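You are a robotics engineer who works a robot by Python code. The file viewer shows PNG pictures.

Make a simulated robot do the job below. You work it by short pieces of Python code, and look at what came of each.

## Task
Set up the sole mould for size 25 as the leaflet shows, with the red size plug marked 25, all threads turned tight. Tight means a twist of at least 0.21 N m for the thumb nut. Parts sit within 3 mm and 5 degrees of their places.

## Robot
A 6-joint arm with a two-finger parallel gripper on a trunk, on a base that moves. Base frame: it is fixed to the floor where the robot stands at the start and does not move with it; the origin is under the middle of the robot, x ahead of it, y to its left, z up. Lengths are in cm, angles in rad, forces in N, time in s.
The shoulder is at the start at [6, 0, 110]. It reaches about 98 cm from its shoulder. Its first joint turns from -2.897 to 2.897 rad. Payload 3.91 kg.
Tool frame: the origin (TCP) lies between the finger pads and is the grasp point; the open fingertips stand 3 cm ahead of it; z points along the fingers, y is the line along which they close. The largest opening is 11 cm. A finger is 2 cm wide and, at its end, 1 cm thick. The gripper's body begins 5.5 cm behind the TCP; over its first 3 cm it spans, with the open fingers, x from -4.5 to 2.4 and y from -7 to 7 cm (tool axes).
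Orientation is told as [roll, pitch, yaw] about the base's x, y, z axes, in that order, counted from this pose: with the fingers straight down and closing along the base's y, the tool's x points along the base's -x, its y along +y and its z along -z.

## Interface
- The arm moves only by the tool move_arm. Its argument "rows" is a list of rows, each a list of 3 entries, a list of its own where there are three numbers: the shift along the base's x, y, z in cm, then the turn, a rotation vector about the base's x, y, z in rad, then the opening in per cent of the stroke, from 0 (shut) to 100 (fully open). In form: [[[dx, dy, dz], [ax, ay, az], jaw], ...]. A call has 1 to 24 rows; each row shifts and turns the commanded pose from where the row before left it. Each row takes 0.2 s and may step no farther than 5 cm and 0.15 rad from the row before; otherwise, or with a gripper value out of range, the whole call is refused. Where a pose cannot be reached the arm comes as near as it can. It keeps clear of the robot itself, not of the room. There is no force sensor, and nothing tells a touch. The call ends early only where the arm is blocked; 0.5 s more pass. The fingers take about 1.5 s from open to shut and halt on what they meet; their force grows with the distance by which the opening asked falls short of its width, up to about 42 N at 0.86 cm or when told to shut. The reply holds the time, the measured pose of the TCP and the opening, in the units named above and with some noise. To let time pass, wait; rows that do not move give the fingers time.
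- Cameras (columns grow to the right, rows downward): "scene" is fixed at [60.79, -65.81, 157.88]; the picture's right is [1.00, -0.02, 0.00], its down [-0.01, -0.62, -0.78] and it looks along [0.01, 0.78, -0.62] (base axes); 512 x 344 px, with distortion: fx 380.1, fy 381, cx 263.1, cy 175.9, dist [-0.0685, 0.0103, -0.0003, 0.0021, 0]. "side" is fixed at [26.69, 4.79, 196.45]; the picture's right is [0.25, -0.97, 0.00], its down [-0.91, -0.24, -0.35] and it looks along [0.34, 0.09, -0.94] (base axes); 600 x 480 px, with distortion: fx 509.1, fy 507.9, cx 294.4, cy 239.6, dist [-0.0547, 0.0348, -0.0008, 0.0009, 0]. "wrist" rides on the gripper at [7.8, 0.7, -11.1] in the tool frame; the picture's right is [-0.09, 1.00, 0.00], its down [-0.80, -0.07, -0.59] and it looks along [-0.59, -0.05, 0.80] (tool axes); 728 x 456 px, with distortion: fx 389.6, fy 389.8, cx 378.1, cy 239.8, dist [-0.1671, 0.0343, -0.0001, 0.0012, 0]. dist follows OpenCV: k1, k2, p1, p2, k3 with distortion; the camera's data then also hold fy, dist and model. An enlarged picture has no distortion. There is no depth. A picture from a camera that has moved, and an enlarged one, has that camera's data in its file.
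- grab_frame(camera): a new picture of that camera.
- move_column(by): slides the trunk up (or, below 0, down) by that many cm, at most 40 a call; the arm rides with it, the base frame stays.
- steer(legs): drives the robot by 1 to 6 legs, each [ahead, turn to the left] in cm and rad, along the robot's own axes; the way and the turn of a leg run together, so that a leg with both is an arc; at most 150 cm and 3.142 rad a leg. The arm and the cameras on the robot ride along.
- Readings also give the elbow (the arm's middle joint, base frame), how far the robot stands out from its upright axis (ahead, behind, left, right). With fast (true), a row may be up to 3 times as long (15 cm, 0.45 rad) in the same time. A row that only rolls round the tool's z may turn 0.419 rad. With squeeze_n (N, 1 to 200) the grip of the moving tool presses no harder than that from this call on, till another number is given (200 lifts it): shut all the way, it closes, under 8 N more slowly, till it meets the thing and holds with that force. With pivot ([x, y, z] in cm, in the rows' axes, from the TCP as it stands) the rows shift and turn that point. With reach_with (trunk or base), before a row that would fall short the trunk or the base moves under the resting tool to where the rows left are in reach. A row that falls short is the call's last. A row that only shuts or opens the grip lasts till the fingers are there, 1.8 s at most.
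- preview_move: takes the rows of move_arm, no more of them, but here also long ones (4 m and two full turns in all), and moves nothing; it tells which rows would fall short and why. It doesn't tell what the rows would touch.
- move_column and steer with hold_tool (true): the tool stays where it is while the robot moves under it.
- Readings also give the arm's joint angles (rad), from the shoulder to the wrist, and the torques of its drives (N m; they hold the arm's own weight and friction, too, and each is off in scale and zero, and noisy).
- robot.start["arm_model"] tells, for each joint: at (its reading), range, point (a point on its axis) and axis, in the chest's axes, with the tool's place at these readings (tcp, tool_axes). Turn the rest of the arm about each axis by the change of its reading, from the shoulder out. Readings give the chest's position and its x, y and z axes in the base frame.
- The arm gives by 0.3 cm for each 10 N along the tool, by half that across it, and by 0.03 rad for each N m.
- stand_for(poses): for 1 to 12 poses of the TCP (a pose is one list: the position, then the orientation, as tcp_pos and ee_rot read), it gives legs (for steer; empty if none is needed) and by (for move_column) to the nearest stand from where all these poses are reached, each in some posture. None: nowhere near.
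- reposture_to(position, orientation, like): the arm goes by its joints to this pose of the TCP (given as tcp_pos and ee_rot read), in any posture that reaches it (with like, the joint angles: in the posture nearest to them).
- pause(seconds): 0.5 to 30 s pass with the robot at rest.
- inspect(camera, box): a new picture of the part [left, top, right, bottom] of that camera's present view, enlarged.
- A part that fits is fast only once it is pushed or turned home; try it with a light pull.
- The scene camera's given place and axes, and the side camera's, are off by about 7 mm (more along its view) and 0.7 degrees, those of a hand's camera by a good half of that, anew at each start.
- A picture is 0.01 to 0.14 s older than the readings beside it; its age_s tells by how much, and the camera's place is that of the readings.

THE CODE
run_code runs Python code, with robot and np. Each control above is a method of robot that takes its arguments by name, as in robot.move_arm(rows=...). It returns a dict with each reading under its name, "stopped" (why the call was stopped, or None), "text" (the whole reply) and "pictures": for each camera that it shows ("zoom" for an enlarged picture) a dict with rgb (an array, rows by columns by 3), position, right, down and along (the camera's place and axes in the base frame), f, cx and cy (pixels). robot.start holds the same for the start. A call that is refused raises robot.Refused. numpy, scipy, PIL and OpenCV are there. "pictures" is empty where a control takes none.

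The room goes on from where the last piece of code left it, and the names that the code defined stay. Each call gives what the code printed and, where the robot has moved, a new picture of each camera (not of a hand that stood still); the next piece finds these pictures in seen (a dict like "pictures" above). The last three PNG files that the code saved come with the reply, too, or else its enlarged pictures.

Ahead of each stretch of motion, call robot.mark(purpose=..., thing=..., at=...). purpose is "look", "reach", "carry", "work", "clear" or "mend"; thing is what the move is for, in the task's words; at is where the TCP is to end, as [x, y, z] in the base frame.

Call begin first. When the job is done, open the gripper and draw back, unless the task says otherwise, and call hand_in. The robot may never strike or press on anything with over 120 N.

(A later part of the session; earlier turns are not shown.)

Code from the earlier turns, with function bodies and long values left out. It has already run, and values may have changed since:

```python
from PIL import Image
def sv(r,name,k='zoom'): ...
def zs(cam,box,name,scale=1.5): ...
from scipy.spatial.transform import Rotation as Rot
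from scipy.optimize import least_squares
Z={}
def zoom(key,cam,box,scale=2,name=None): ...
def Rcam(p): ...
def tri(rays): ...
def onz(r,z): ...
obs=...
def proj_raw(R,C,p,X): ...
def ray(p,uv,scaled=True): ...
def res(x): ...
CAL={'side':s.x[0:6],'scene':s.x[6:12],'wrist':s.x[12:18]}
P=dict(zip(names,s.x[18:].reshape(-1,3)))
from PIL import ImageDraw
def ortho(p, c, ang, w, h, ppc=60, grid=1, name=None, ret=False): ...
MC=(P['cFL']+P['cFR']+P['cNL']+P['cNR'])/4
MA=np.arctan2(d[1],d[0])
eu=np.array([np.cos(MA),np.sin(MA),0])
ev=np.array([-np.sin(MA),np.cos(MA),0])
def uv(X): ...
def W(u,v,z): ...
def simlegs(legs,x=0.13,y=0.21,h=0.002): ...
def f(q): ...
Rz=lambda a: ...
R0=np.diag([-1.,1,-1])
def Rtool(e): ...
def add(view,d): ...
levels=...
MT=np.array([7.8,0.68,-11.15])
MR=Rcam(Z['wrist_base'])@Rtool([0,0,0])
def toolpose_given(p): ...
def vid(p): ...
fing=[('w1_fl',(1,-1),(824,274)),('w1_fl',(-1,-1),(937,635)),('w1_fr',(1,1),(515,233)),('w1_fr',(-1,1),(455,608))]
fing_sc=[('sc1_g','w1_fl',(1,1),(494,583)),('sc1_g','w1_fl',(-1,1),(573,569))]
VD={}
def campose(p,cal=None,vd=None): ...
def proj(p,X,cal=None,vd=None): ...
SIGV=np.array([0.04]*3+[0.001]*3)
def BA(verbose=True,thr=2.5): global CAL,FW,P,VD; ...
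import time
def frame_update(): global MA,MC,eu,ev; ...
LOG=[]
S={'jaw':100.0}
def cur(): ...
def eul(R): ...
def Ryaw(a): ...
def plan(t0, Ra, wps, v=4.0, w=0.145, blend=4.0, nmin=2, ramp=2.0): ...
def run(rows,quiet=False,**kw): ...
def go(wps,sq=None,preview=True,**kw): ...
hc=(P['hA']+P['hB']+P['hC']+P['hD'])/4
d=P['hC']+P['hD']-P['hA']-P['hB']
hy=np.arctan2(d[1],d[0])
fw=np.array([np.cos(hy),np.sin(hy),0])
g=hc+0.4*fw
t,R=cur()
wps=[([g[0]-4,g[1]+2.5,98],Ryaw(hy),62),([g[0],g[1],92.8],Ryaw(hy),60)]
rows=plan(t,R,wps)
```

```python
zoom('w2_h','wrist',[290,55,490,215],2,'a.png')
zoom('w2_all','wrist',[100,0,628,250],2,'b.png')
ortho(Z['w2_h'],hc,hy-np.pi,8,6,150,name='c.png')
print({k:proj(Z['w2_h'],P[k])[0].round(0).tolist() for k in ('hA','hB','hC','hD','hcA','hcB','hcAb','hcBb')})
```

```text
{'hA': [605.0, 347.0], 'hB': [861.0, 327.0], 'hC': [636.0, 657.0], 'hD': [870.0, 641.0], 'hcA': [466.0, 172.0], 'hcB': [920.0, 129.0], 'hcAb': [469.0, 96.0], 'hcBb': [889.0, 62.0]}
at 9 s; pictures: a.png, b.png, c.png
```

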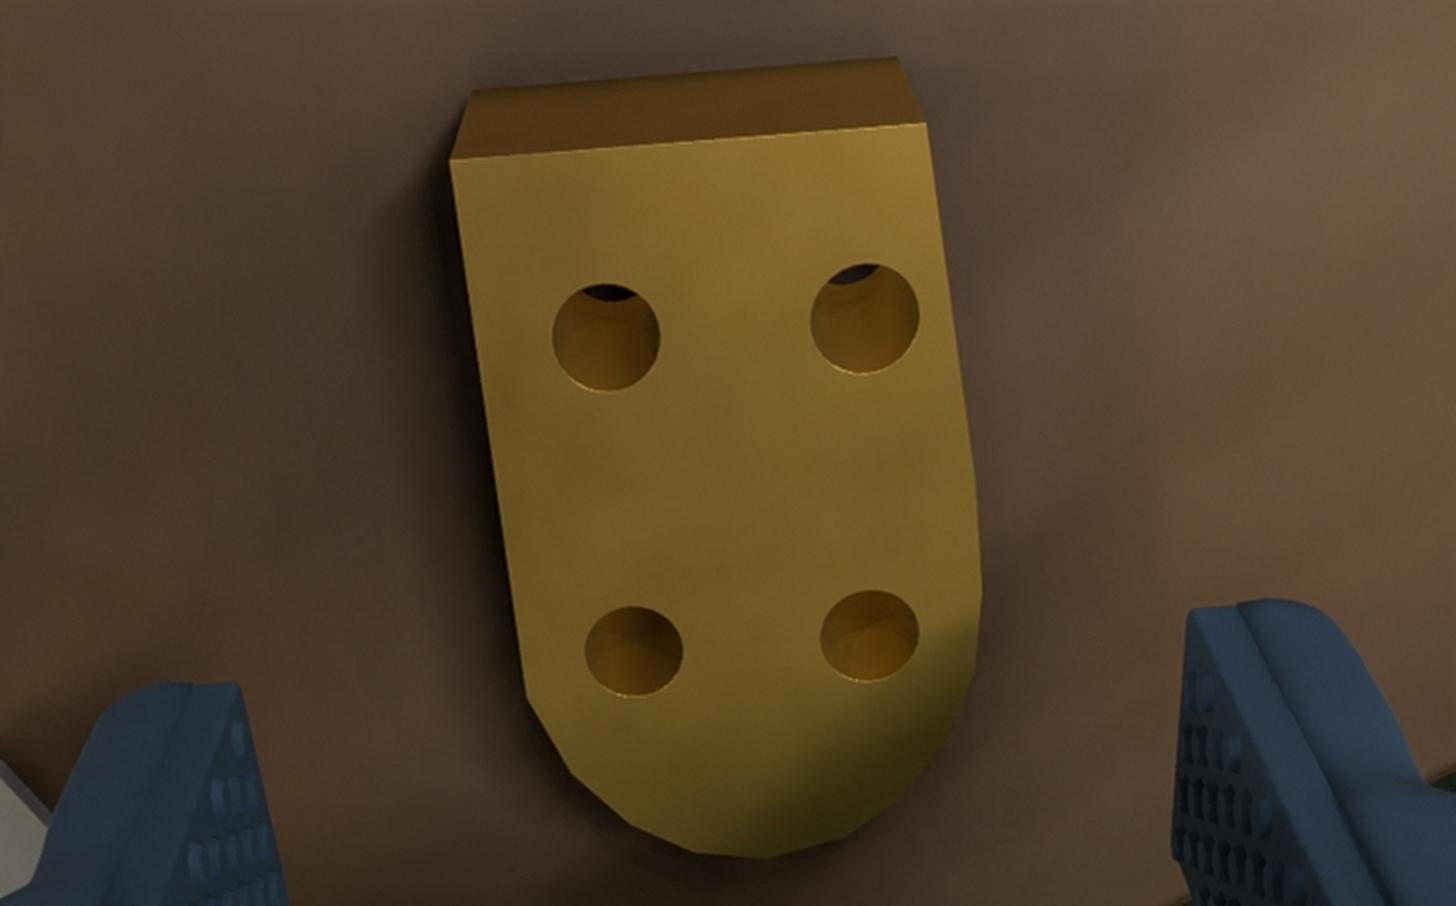

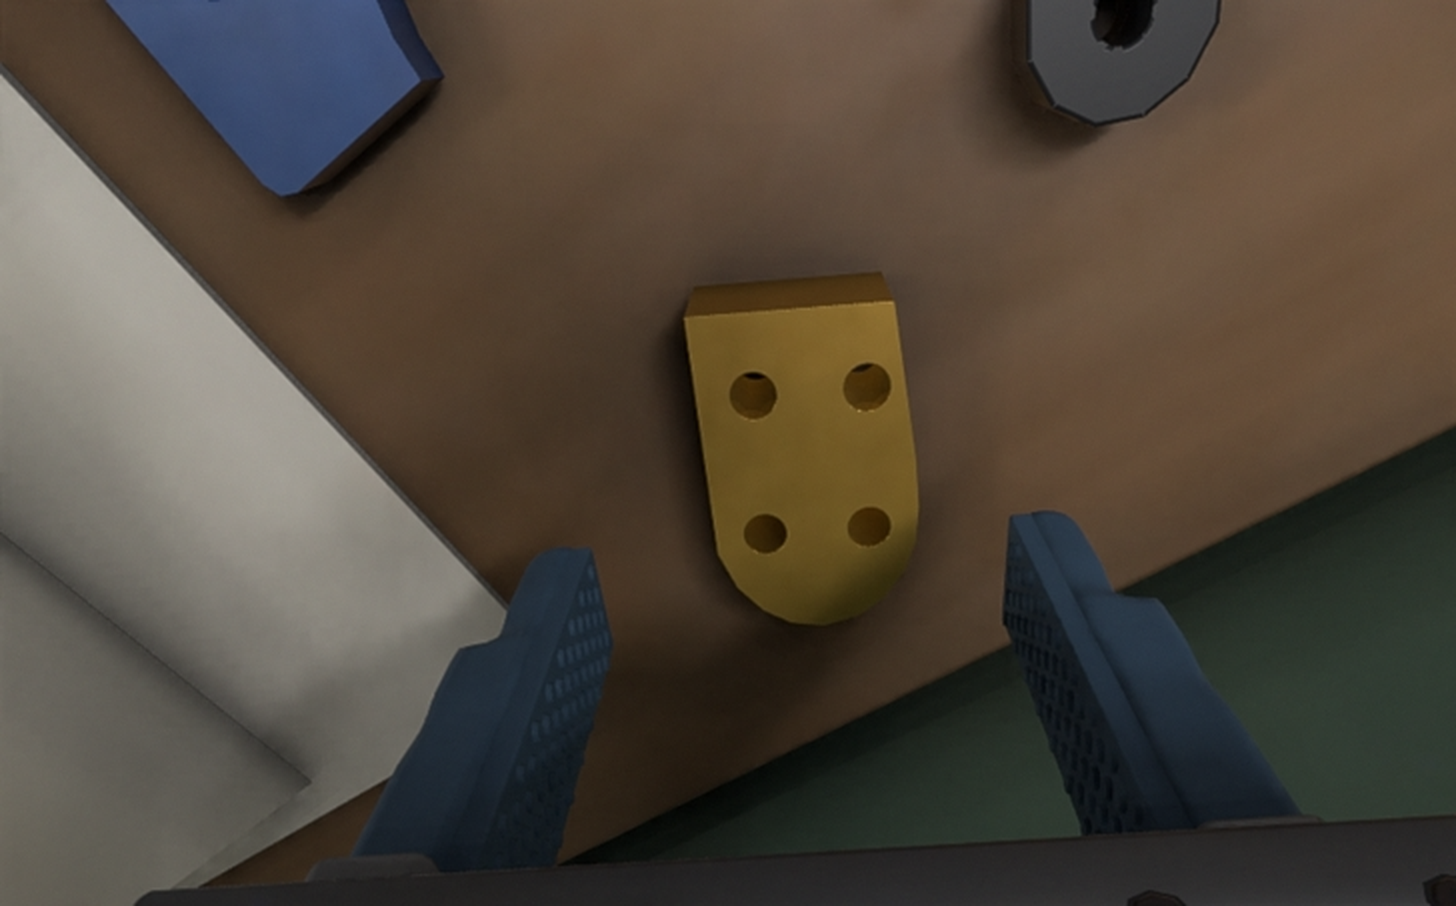

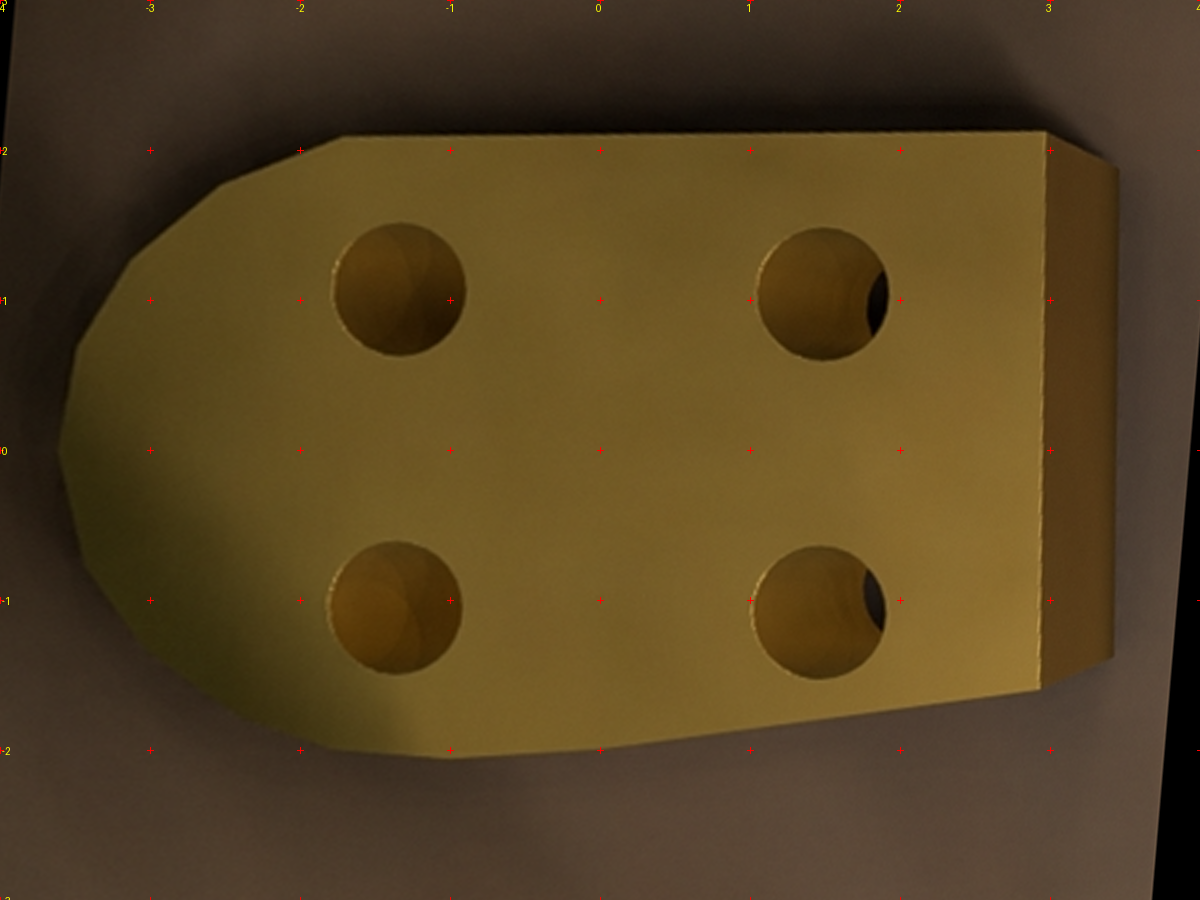

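```python
add('w2_h',{'hA':(606,337),'hB':(865,318),'hC':(634,651),'hD':(869.5,636),'hcA':(450,160),'hcB':(927,123),'hcAb':(473,90),'hcBb':(897,56)})
Z['w2_h']['sig']=1.5
obs['hcA'].pop('w1_c');obs['hcA'].pop('side_b')
BA(False); frame_update()
hc=(P['hA']+P['hB']+P['hC']+P['hD'])/4; d=P['hC']+P['hD']-P['hA']-P['hB']; hy=np.arctan2(d[1],d[0]); print(hc,hy,MC,MA)
def local(X,c,a):
    d=np.atleast_2d(X)-c; return np.stack([d[:,0]*np.cos(a)+d[:,1]*np.sin(a),-d[:,0]*np.sin(a)+d[:,1]*np.cos(a)],1)
def world(L,c,a,z=None):
    L=np.atleast_2d(L); return np.stack([c[0]+L[:,0]*np.cos(a)-L[:,1]*np.sin(a),c[1]+L[:,0]*np.sin(a)+L[:,1]*np.cos(a),np.full(len(L),c[2] if z is None else z)],1)
px=[(450,160),(526,698),(570,772),(628,824),(697,853),(768,858),(843,838),(903,798),(950,738),(976,668),(982,590),(975,480),(927,123)]
HEEL=local([onz(ray(Z['w2_h'],u),hc[2]) for u in px],hc,hy+np.pi); print(HEEL)
HH=local([P[k] for k in('hA','hB','hC','hD')],hc,hy+np.pi); print(HH, 'thick',P['hcA'][2]-P['hcAb'][2])
def draw(I,L,ppc,col=(0,255,0),closed=True,off=(0,0)):
    d=ImageDraw.Draw(I); L=np.array(L)-off
    pts=[(I.width/2+a*ppc,I.height/2-b*ppc) for a,b in L]
    d.line(pts+([pts[0]] if closed else []),fill=col,width=1)
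I1=ortho(Z['w1_a'],W(0,0,MC[2]),MA,20,7,75);I2=ortho(Z['wrist_base'],W(0,0,MC[2]),MA,20,7,75);I3=ortho(Z['side_base2'],W(0,0,MC[2]),MA,20,7,75)
for I in (I1,I2,I3): draw(I,HEEL+[-5.4,0],75)
Image.fromarray(np.vstack([I1,I2])).save('a.png'); I3.save('b.png')
```

```text
cost 47.6 n 315 p 154 fw 0.971
[[ 0.3642  0.2475  0.6598  0.004  -0.0018  0.0005]
 [-0.2137  0.2381 -1.9211  0.0058  0.0099 -0.0068]
 [-0.415  -0.0859  0.6124 -0.0008 -0.0008  0.0036]]
sd wrist [0.0262 0.03   0.043  0.0014 0.0011 0.0012] sd pt0 [0.047  0.0396 0.0779]
  view [ 36.15   3.32 124.51] [ 0.0049  0.0375  0.0091  0.0007 -0.0002 -0.0003]
  view [ 45.43  33.04 124.46] [-0.0121 -0.0009  0.0357 -0.0002 -0.0001  0.0007]
  view [ 82.43  26.87 103.83] [ 0.0039 -0.0102 -0.0021 -0.0002 -0.      0.0002]
finger res [[3.0, -2.0], [4.0, -5.0], [-7.0, 0.0], [-8.0, 1.0]]
plate 30.006054516683427 16.94666629556705
[89.428 25.603 86.194] -0.15419947662475825 [63.059  3.067 86.769] -1.2358626117592433
[[ 2.869  2.149]
 [-1.794  2.079]
 [-2.587  1.755]
 [-3.186  1.262]
 [-3.556  0.629]
 [-3.664 -0.048]
 [-3.495 -0.772]
 [-3.1   -1.345]
 [-2.496 -1.781]
 [-1.801 -2.009]
 [-1.047 -2.05 ]
 [-0.032 -1.972]
 [ 2.864 -1.557]]
[[ 1.411  1.057]
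 [ 1.407 -1.057]
 [-1.403  1.056]
 [-1.414 -1.056]] thick 2.2283368085057873
at 9 s; pictures: a.png, b.png
```

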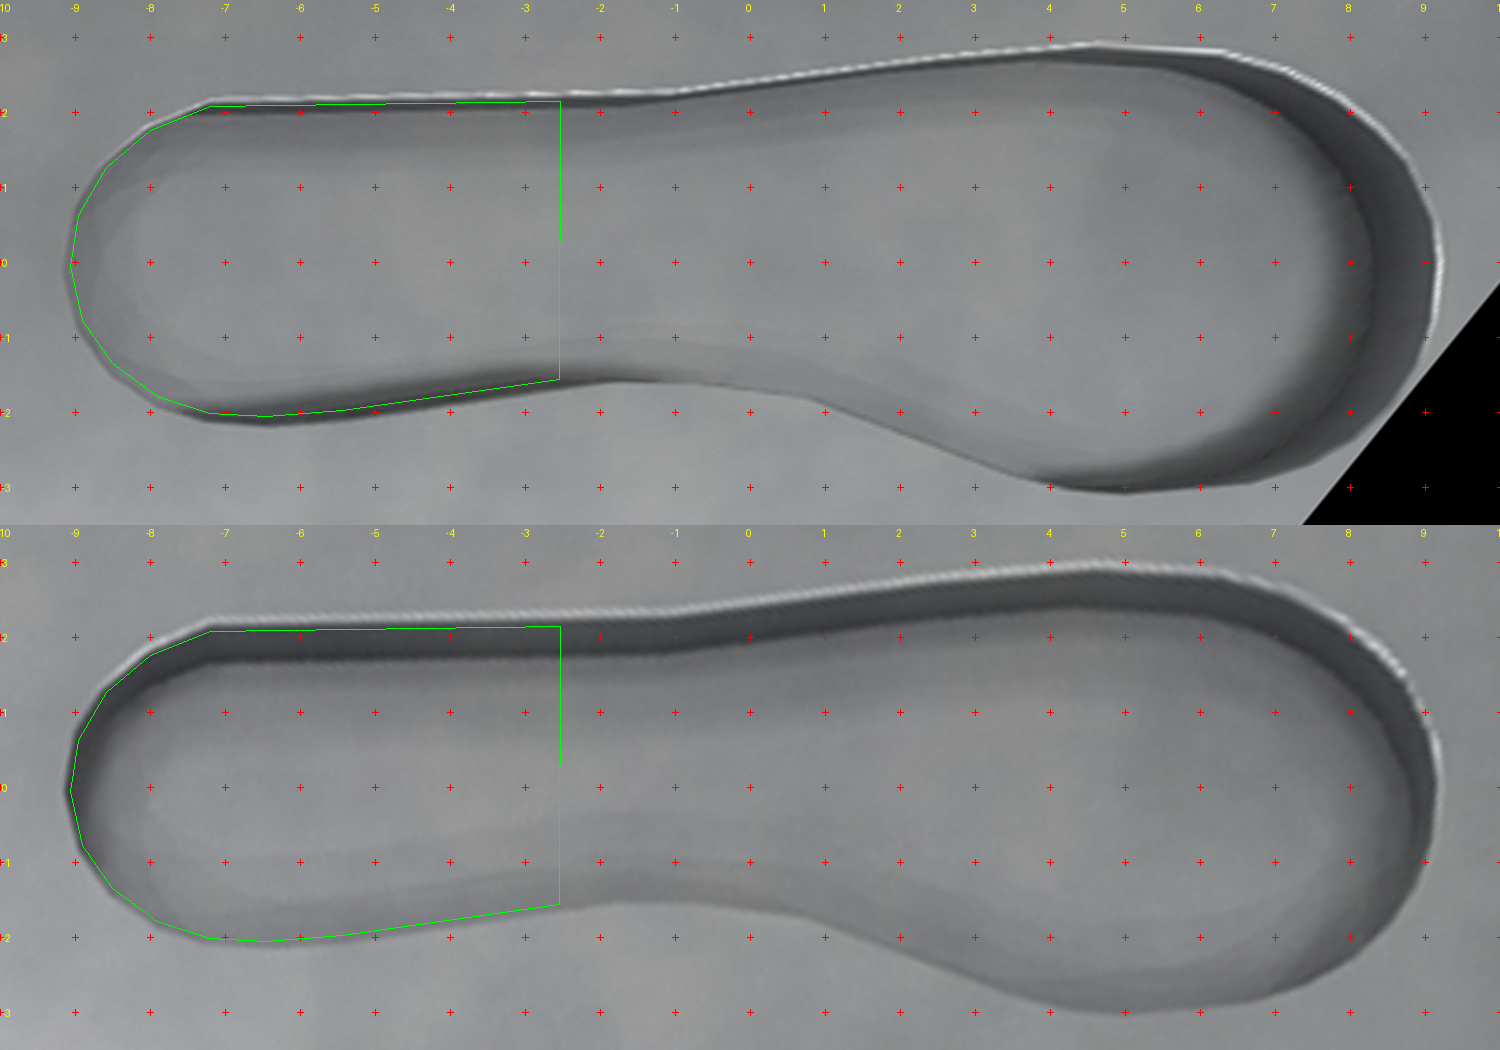

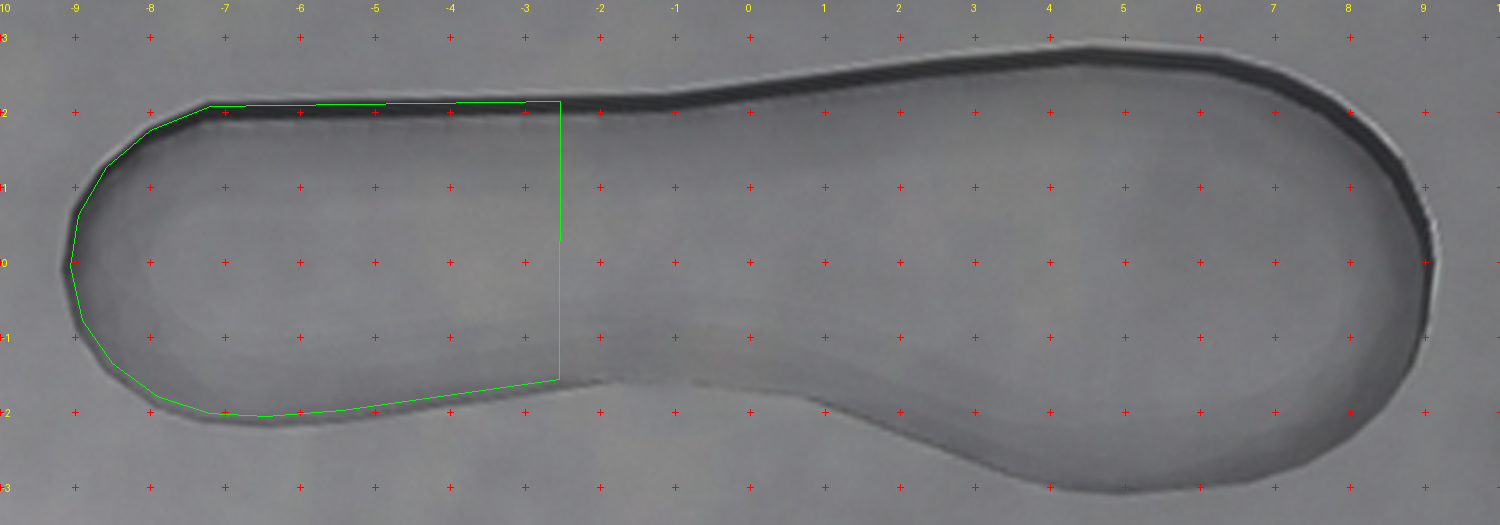

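```python
ZT=P['hcAb'][2]; print(ZT)
g=world([[-0.7,0.02]],hc,hy+np.pi)[0]
t,R=cur()
rows=plan(t,R,[([g[0],g[1],90.5],Ryaw(hy+0.015),55),([g[0],g[1],ZT+3.9],Ryaw(hy+0.015),52)],v=2.0)
rows+=[[[0,0,0],[0,0,0],52],[[0,0,0],[0,0,0],0]]
print(g,hy+0.015,len(rows))
r=run(rows)
zoom('w3_h','wrist',[280,115,510,305],2,'a.png');
```

```text
83.96349608965912
[90.116 25.475 86.194] -0.13919947662475823 7
t 12.3 tcp [89.93, 25.87, 87.73] [-0.006, 0.001, -0.132] | cam-tcp [89.929 25.828 87.72 ] [-0.0054, 0.0018, -0.1352] open 4.04 stopped None
   q [0.272, 1.133, 0.0, 0.958, -0.007, 1.051, 0.236] tau [-0.54, -28.59, 0.11, -9.1, -0.12, 0.02, -0.09]
at 12 s; pictures: scene, wrist, side, a.png
```

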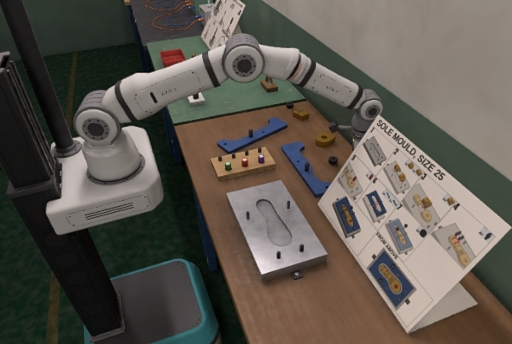

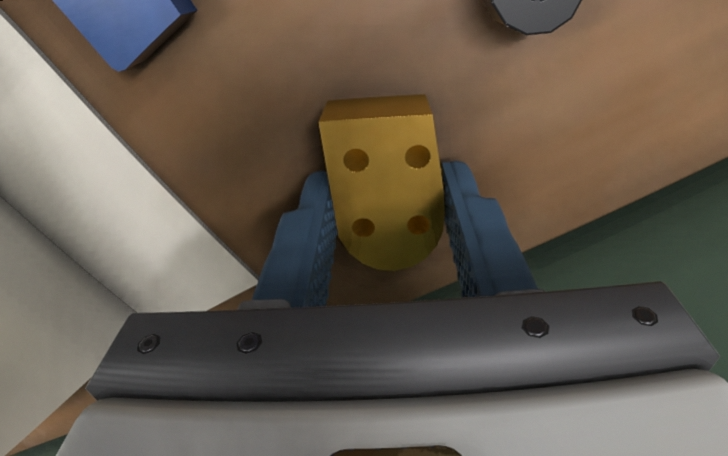

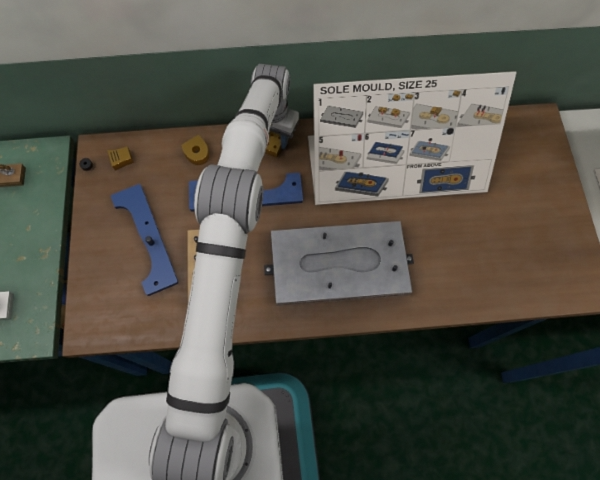

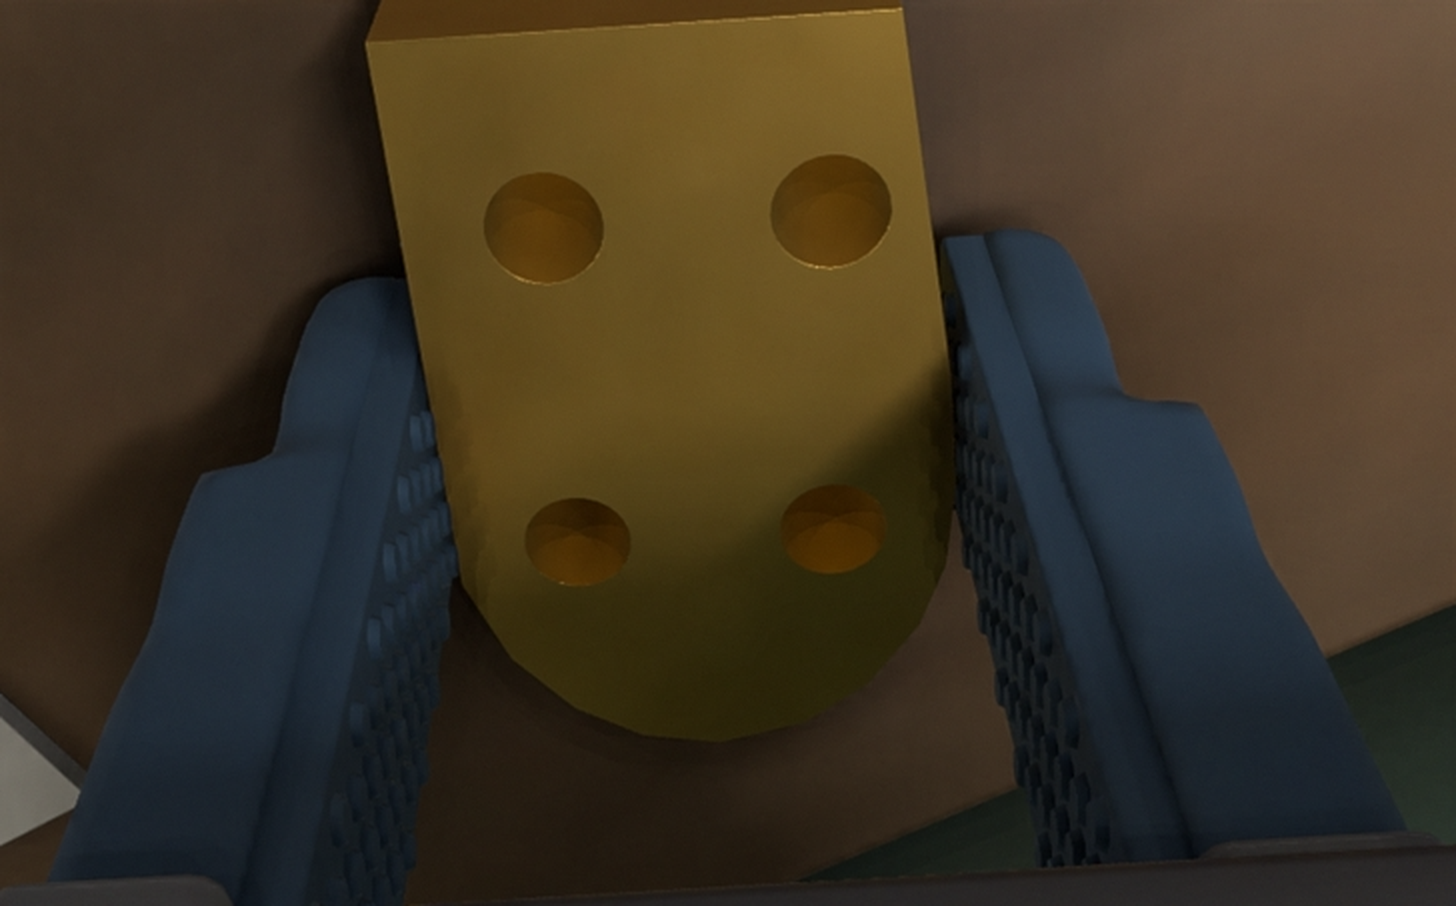

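```python
def toolpose(p):
    t,R=toolpose_given(p); dv=VD.get(vid(p))
    if dv is not None:
        C=np.array(p['position'])+dv[:3]; R=Rot.from_rotvec(dv[3:]).as_matrix()@R; t=C-R@MT
    return t,R
def pnp(p,Xl,U,c0,a0,flat=False,sig=1.5,tilt=0.02,zsig=None):
    # pose of a part (local points Xl) in the world, from one picture
    Xl=np.array(Xl,float);U=np.array(U,float)
    def mk(x): return np.array(c0)+x[:3],Rot.from_rotvec([x[3],x[4],0]).as_matrix()@Rz(a0+x[5])
    def f(x):
        c,R=mk(x); r=[((proj(p,c+Xl@R.T)-U)/sig).ravel(),x[3:5]/tilt]
        if zsig: r.append([x[2]/zsig])
        return np.concatenate(r)
    s=least_squares(f,np.zeros(6)); c,R=mk(s.x)
    print('pnp c',c,'tilt',s.x[3:5].round(4).tolist(),'yaw',round(a0+s.x[5],4),'maxres px',np.abs(s.fun[:2*len(U)]).max().round(2)*sig)
    return c,R
def inhand(p,c,R):
    t,Rt=toolpose(p); return Rt.T@(c-t),Rt.T@R
HX=np.c_[np.vstack([HH,HEEL[[0,12,1,5]]]),np.zeros(8)]
c,Rp=pnp(Z['w3_h'],HX,[(544,228),(831,211),(578,542),(833,529),(367,42),(903,8),(462,583),(720,742)],hc,hy+np.pi)
IH=inhand(Z['w3_h'],c,Rp); print(IH[0],Rot.from_matrix(R0@IH[1]).as_euler('xyz'))
def tool_for(c,Rp,IH):
    Rt=Rp@IH[1].T; return c-Rt@IH[0],Rt
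CMD={'t':np.array([89.974,25.876,87.994]),'R':Rtool([-0.0053,-0.001,-0.1391])}
def run(rows,quiet=False,**kw):
    for i in range(0,len(rows),24):
        rr=rows[i:i+24]
        r=robot.move_arm(rows=rr,**kw)
        for a,b,j in rr:
            CMD['t']=CMD['t']+a; CMD['R']=Rot.from_rotvec(b).as_matrix()@CMD['R']
        S['jaw']=rr[-1][2]; S['last']=r
        report(r,quiet)
        if r['stopped']: print(r['text']); break
    return r
def report(r,quiet=False):
    t,R=cur()
    err=t-CMD['t']; er=Rot.from_matrix(R@CMD['R'].T).as_rotvec()
    LOG.append((r['time'],np.array(r['tcp_pos']),np.array(r['ee_rot']),t,eul(R),np.array(r['joint angles']),np.array(r['joint torques']),r['opening'],err,er))
    if not quiet or r['stopped']:
        print('t',r['time'],'tcp',r['tcp_pos'],r['ee_rot'],'| cam',t,np.round(eul(R),4).tolist(),'open',r['opening'],'stopped',r['stopped'])
        print('   meas-cmd',err,er.round(4).tolist(),'q',r['joint angles'],'tau',r['joint torques'])
def pl(wps,**kw): return plan(CMD['t'],CMD['R'],wps,**kw)
def hold(n,j=None): return [[[0,0,0],[0,0,0],S['jaw'] if j is None else j] for _ in range(n)]
ZP=MC[2]; ZR=ZP-0.6; TH=2.21
tt,Rt=tool_for(W(-5.4,0,ZP+TH+1.2),Rz(MA),IH); print(tt,eul(Rt))
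e0=eul(CMD['R']); e1=eul(Rt)
u0=uv(CMD['t'])
wps=[(CMD['t']+[0,0,7],[0,0,e0[2]+0.05],0),(W(-15,13,98),[0,0,e0[2]+0.55*(e1[2]-e0[2])],0),(tt+[0,0,4],e1-[0,0,0.03],0),(tt,e1,0)]
rows=pl(wps,v=4.0,blend=5); print(len(rows)); print(robot.preview_move(rows=rows)['text'])
```

```text
pnp c [89.455 25.911 86.009] tilt [0.0002, -0.0038] yaw 2.9883 maxres px 1.8599999999999999
[0.478 0.028 1.711] [-0.006  0.005  3.123]
[61.132  8.63  91.888] [-0.006  0.006  1.924]
18
every row is in reach
at 12 s; pictures: scene, wrist, side
```

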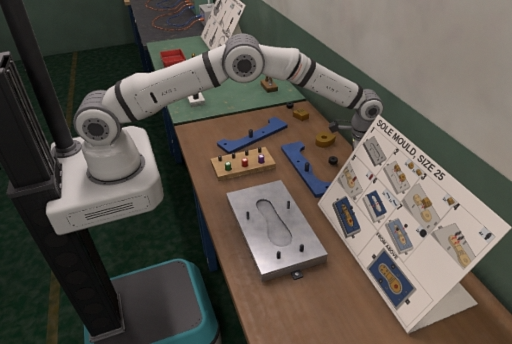

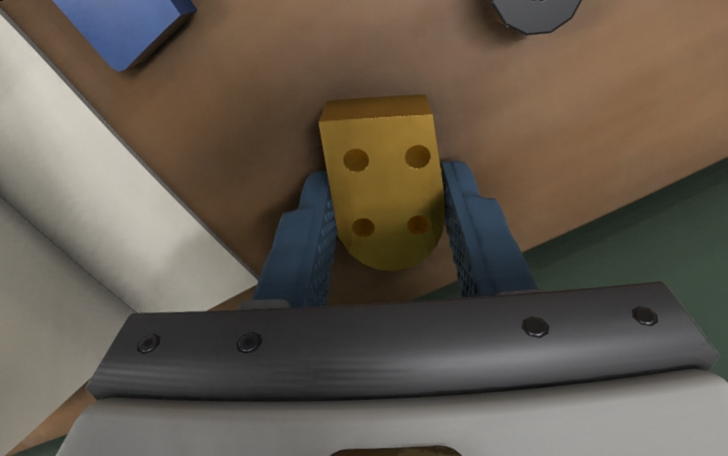

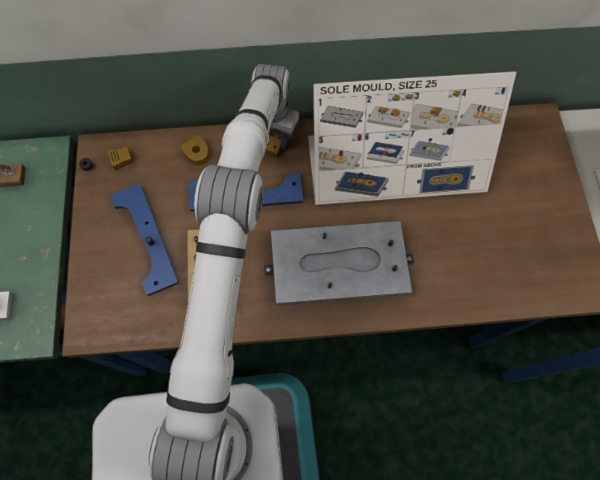

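```python
robot.mark(purpose='carry',thing='heel insert',at=[float(tt[0]),float(tt[1]),90.1])
r=run(rows+hold(2))
zoom('w4_all','wrist',[130,0,630,310],2,'a.png');zoom('w4_h','wrist',[270,70,510,290],2,'b.png');
```

```text
t 16.4 tcp [61.3, 8.53, 92.05] [-0.005, 0.009, 1.928] | cam [61.222  8.495 92.068] [-0.0038, 0.0084, 1.9266] open 4.04 stopped None
   meas-cmd [ 0.09  -0.135  0.18 ] [-0.0035, 0.0013, 0.0028] q [0.606, 0.504, 0.0, 2.136, -0.009, 0.496, -2.154] tau [-0.82, -17.26, 0.31, -6.43, 0.01, 0.01, -0.06]
at 16 s; pictures: scene, wrist, side, a.png, b.png
```

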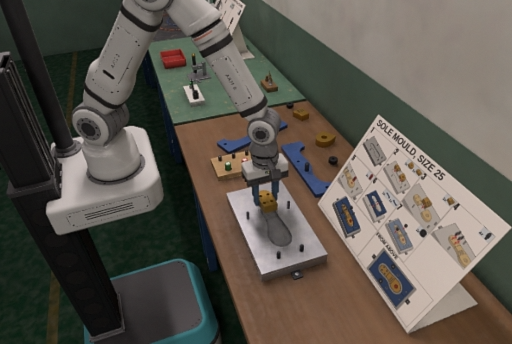

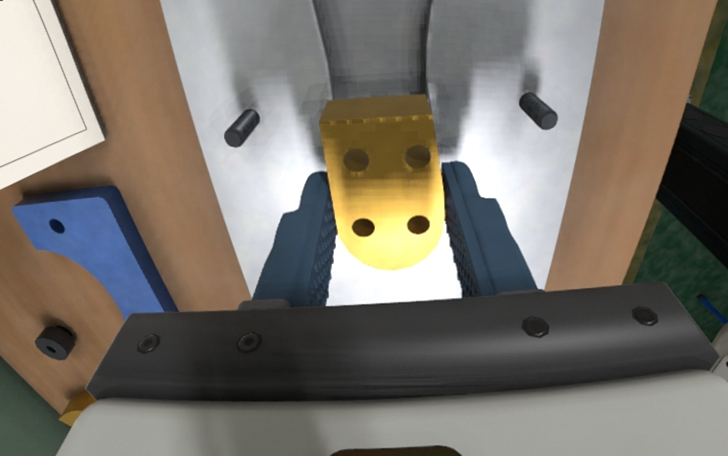

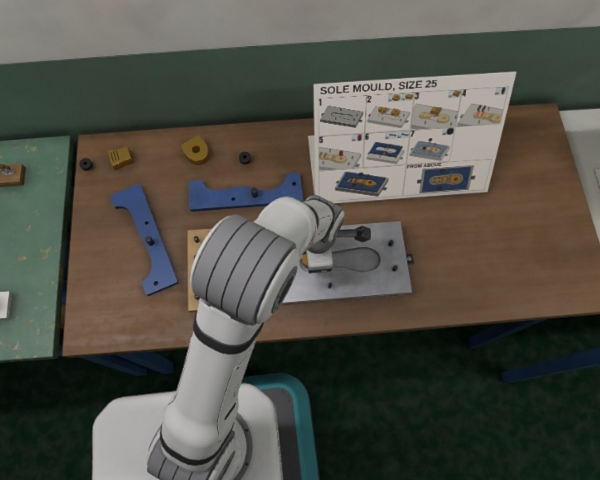

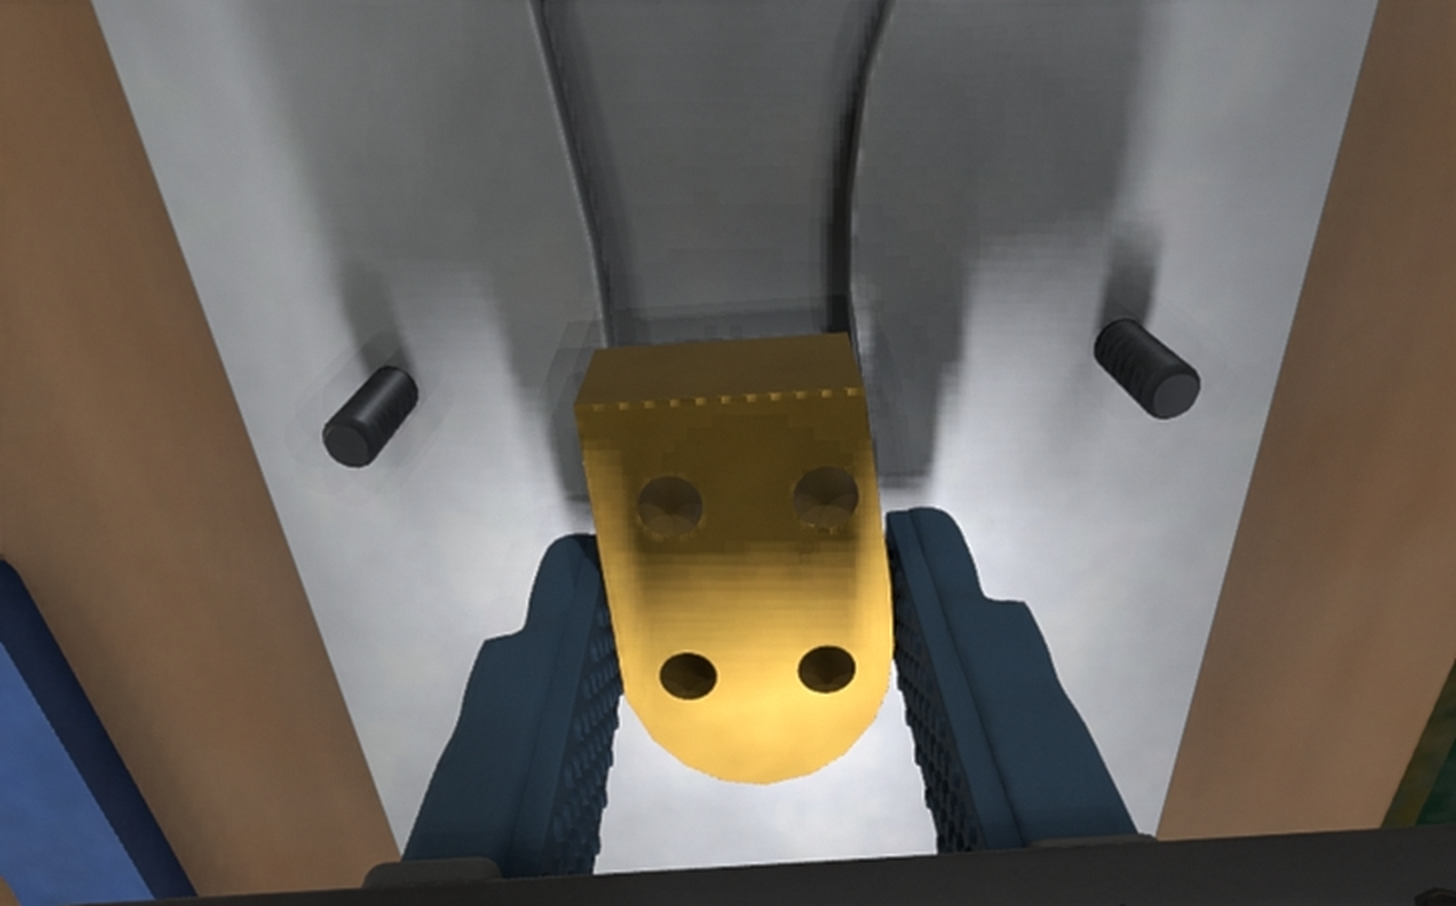

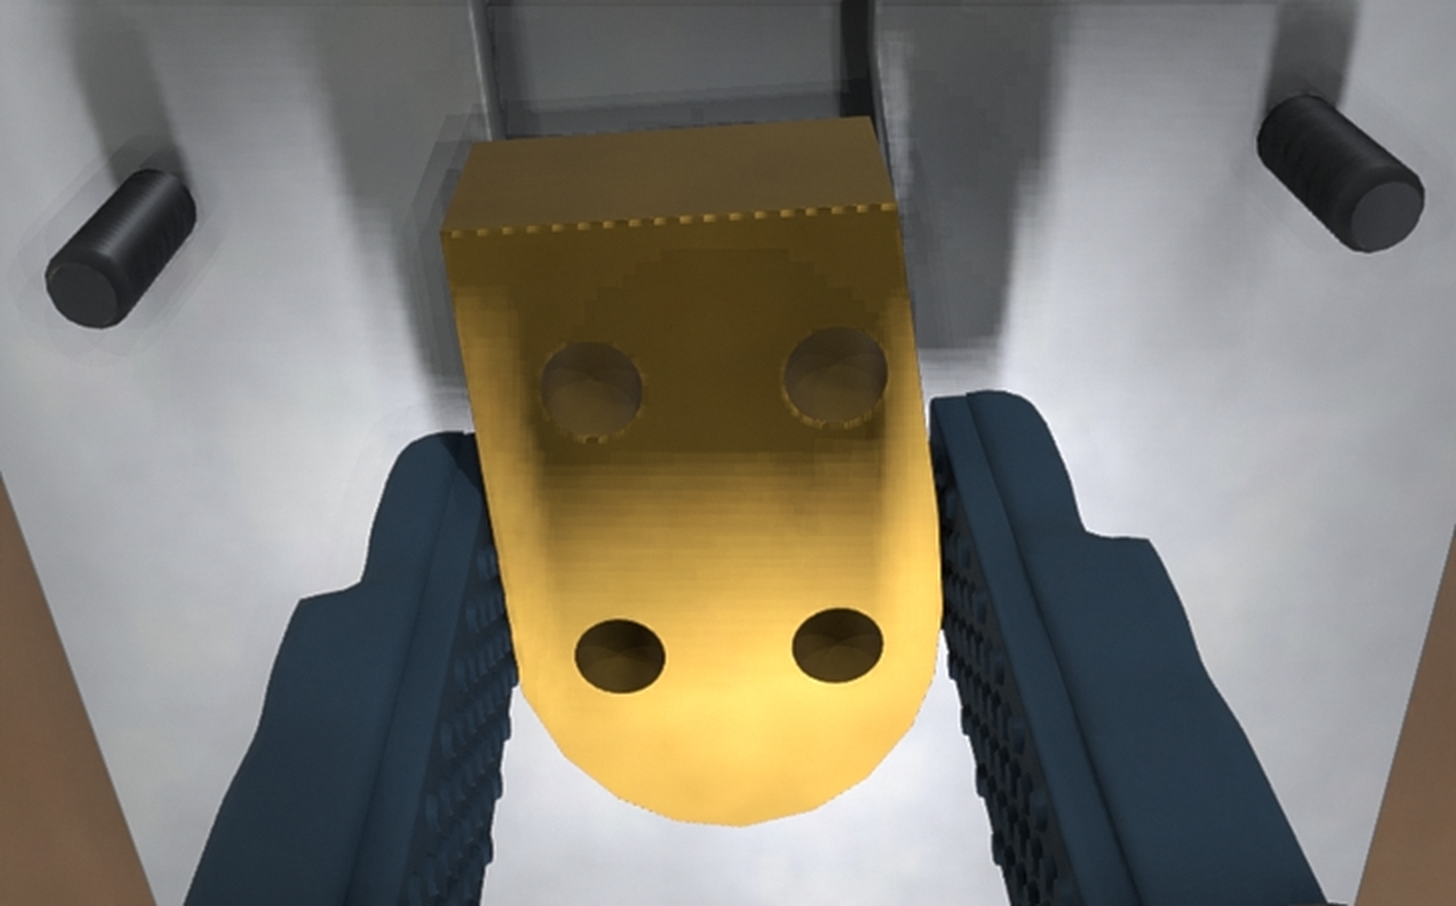

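```python
from scipy.ndimage import map_coordinates, gaussian_filter
def edge_pts(p,A,B,ts,rng=14,sm=1.0,minmag=3):
    img=gaussian_filter(p['rgb'].astype(float),(sm,sm,0)); s=p['scale']; q=dict(p); q['scale']=1
    out=[]
    for t in ts:
        X=A+(B-A)*t; u=proj(q,np.array([X,X+(B-A)*0.001])); d=u[1]-u[0]; d/=np.linalg.norm(d); n=np.array([-d[1],d[0]])
        k=np.arange(-rng,rng+.01,0.25); al=np.arange(-3,4)
        pts=u[0]+k[:,None,None]*n+al[None,:,None]*d
        if pts[...,0].min()<1 or pts[...,1].min()<1 or pts[...,0].max()>img.shape[1]-2 or pts[...,1].max()>img.shape[0]-2: continue
        pr=np.stack([map_coordinates(img[...,c],[pts[...,1],pts[...,0]],order=1).mean(1) for c in range(3)],1)
        gm=np.linalg.norm(np.gradient(pr,axis=0),axis=1)*4; i=gm.argmax()
        if gm[i]<minmag or i<3 or i>len(k)-4: continue
        w=np.clip(gm[i-3:i+4]-gm[i]*0.6,0,None); kk=(w*k[i-3:i+4]).sum()/w.sum()
        out.append((u[0]+kk*n+0.5)*s-0.5)
    return np.array(out)
lines=[]   # (view, nameA, nameB, pixel points)
def linedist(p,A,B,U,cal=None,vd=None):
    R,C=campose(p,cal,vd); s=p['scale']
    n=R@np.cross(A-C,B-C); n=n/np.linalg.norm(n[:2])
    x=(((U[:,0]+.5)/s-.5)-p['cx']);y=(((U[:,1]+.5)/s-.5)-p['cy'])
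    return (n[0]*x+n[1]*y+n[2]*p['f'])*s
def addline(view,a,b,ts,**kw):
    U=edge_pts(Z[view],P[a],P[b],ts,**kw)
    if len(U)>=3:
        e=linedist(Z[view],P[a],P[b],U); x=np.arange(len(U))
        d=U[-1]-U[0]; x=(U-U[0])@d/(d@d)
        from scipy.stats import theilslopes
        m,b0=theilslopes(e,x)[:2]; ok=np.abs(e-m*x-np.median(e-m*x))<1.5; U=U[ok]
        U=U[np.linspace(0,len(U)-1,min(4,len(U))).round().astype(int)]
        lines.append((view,a,b,U)); print(view,a,b,ok.sum(),'/',len(ok),linedist(Z[view],P[a],P[b],U).round(1))
SIGV=np.array([0.06]*3+[0.0015]*3)
def BA(verbose=False,thr=2.5):
    global CAL,VD,P,FW
    names=list(obs)
    views=sorted({vid(Z[c]) for k in names for c in obs[k] if Z[c]['cam']=='wrist'}|{vid(Z[l[0]]) for l in lines if Z[l[0]]['cam']=='wrist'})
    X0=[]
    for k in names:
        if k in P: X0.append(P[k])
        elif len(obs[k])>1: X0.append(tri([ray(Z[c],u) for c,u in obs[k].items()])[0])
        else:
            (c,u),=obs[k].items(); X0.append(onz(ray(Z[c],u),86.2))
    idx={k:i for i,k in enumerate(names)}
    byv={}
    for k in names:
        for c,u in obs[k].items(): byv.setdefault(c,[]).append((idx[k],u))
    byv={c:(np.array([a for a,b in L]),np.array([b for a,b in L],float)) for c,L in byv.items()}
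    nv=len(views)
    def unpack(x):
        cal={'side':x[0:6],'scene':x[6:12],'wrist':x[12:18]}
        vd=dict(zip(views,x[19:19+6*nv].reshape(-1,6)))
        return cal,x[18],vd,x[19+6*nv:].reshape(-1,3)
    def res(x):
        cal,fw,vd,X=unpack(x); r=[]
        for c,(I,U) in byv.items():
            r.append(((proj(Z[c],X[I],cal,vd)-U)/Z[c].get('sig',1.2)).ravel())
        for c,a,b,U in lines: r.append(linedist(Z[c],X[idx[a]],X[idx[b]],U,cal,vd)/1.2)
        for c,sg in(('side',1),('scene',1),('wrist',0.55)):
            r.append(cal[c][:3]/(np.array([.45,.45,.8])*sg));r.append(cal[c][3:]/(0.008*sg))
        for v in views: r.append(vd[v]/SIGV)
        for L in levels:
            z=X[[idx[k] for k in L if k in idx],2]; r.append((z-z.mean())/0.015)
        for c,(sx,sy),u in fing:
            t,Rt=toolpose_given(Z[c]); r.append((proj(Z[c],t+Rt@[sx*fw,sy*5.5,3],cal,{})[0]-u)/8)
        for c,w,(sx,sy),u in fing_sc:
            t,Rt=toolpose_given(Z[w]); r.append((proj(Z[c],t+Rt@[sx*fw,sy*5.5,3],cal,{})[0]-u)/4)
        return np.concatenate(r)
    x0=np.r_[CAL['side'],CAL['scene'],CAL['wrist'],1.0,np.array([VD.get(v,np.zeros(6)) for v in views]).ravel(),np.array(X0).ravel()]
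    s=least_squares(res,x0,x_scale='jac',max_nfev=6)
    CAL,FW,vd,X=unpack(s.x); VD.update(vd); P.update(zip(names,X))
    cov=np.linalg.inv(s.jac.T@s.jac); sd=np.sqrt(np.diag(cov))
    print('cost',round(s.cost,1),'n',len(s.fun),'p',len(x0),'fw',round(FW,3))
    np.set_printoptions(precision=4)
    print('wrist cal',s.x[12:18],'sd',sd[12:18],'sd pt0',sd[19+6*nv:22+6*nv])
    for v in views: print('  view',np.array(v),VD[v])
    np.set_printoptions(precision=3)
    for k in names:
        e={c:np.round(proj(Z[c],P[k])[0]-u,1).tolist() for c,u in obs[k].items()}
        bad={c:v for c,v in e.items() if np.abs(v).max()>thr}
        if verbose or bad: print(k,P[k],bad)
    for c,a,b,U in lines:
        e=linedist(Z[c],P[a],P[b],U)
        if np.abs(e).max()>thr: print('line',c,a,b,e)
    frame_update()
    print('plate',np.linalg.norm(P['cFL']-P['cFR']).round(3),np.linalg.norm(P['cFL']-P['cNL']).round(3),MC,MA,{k:uv(P[k]).round(3).tolist() for k in('sF','sN','dF','dN')})
zoom('w4_l','wrist',[0,180,160,380],2,'a.png')
add('w4_h',{'sF':(82,291),'sN':(1384,217)})
addline('w4_all','cFL','cFR',np.linspace(0.1,0.6,25)); addline('w4_all','cNL','cNR',np.linspace(0.1,0.6,25))
BA()
c,Rp=pnp(Z['w4_h'],np.vstack([HX,[[*HEEL[0],-2.22],[*HEEL[12],-2.22]]]),[(592,391),(835,377),(620,656),(837,645),(441,233),(896,204),(521,689),(742,827),(474,143),(870,116)],tt-[0,0,1.7],MA)
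print(uv(c),'yaw rel',eul(Rp@R0)[2]-MA); IH2=inhand(Z['w4_h'],c,Rp); print(IH2[0],Rot.from_matrix(R0@IH2[1]).as_euler('xyz'))
I=ortho(Z['w4_all'],W(0,0,MC[2]),MA,20,7,75); draw(I,HEEL+[-5.4,0],75); Image.fromarray(np.vstack([I,ortho(Z['w1_a'],W(0,0,MC[2]),MA,20,7,75)])).save('b.png')
```

```text
w4_all cFL cFR 23 / 23 [3.  3.1 3.  2.5]
w4_all cNL cNR 21 / 21 [5.  5.5 6.4 7.4]
cost 49.3 n 333 p 160 fw 0.972
wrist cal [-0.4022 -0.1018  0.6077 -0.0001  0.0001  0.0037] sd [0.0292 0.03   0.0419 0.0015 0.0014 0.0014] sd pt0 [0.0439 0.0425 0.069 ]
  view [ 36.15   3.32 124.51] [-0.0036  0.0819  0.0243  0.0013 -0.0001 -0.0004]
  view [ 45.43  33.04 124.46] [-0.0174 -0.0018  0.0484  0.0001  0.0002  0.0008]
  view [ 63.23   1.02 103.28] [ 0.0371 -0.017  -0.0075  0.0004 -0.0008  0.0001]
  view [ 82.43  26.87 103.83] [-0.0146 -0.018   0.0038 -0.0004  0.0002  0.0004]
plate 29.976 16.914 [63.023  3.094 86.842] -1.235951862102104 {'sF': [-3.003, 5.779, 89.322], 'sN': [-3.01, -5.8, 89.34], 'dF': [11.743, 3.035, 88.863], 'dN': [11.752, -2.954, 88.866]}
pnp c [61.429  7.991 90.377] tilt [-0.0208, -0.0005] yaw -1.2322 maxres px 4.11
[-5.149  0.104 90.377] yaw rel 0.0038579253705974814
[0.502 0.027 1.689] [-0.011 -0.012  3.124]
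at 16 s; pictures: a.png, b.png
```

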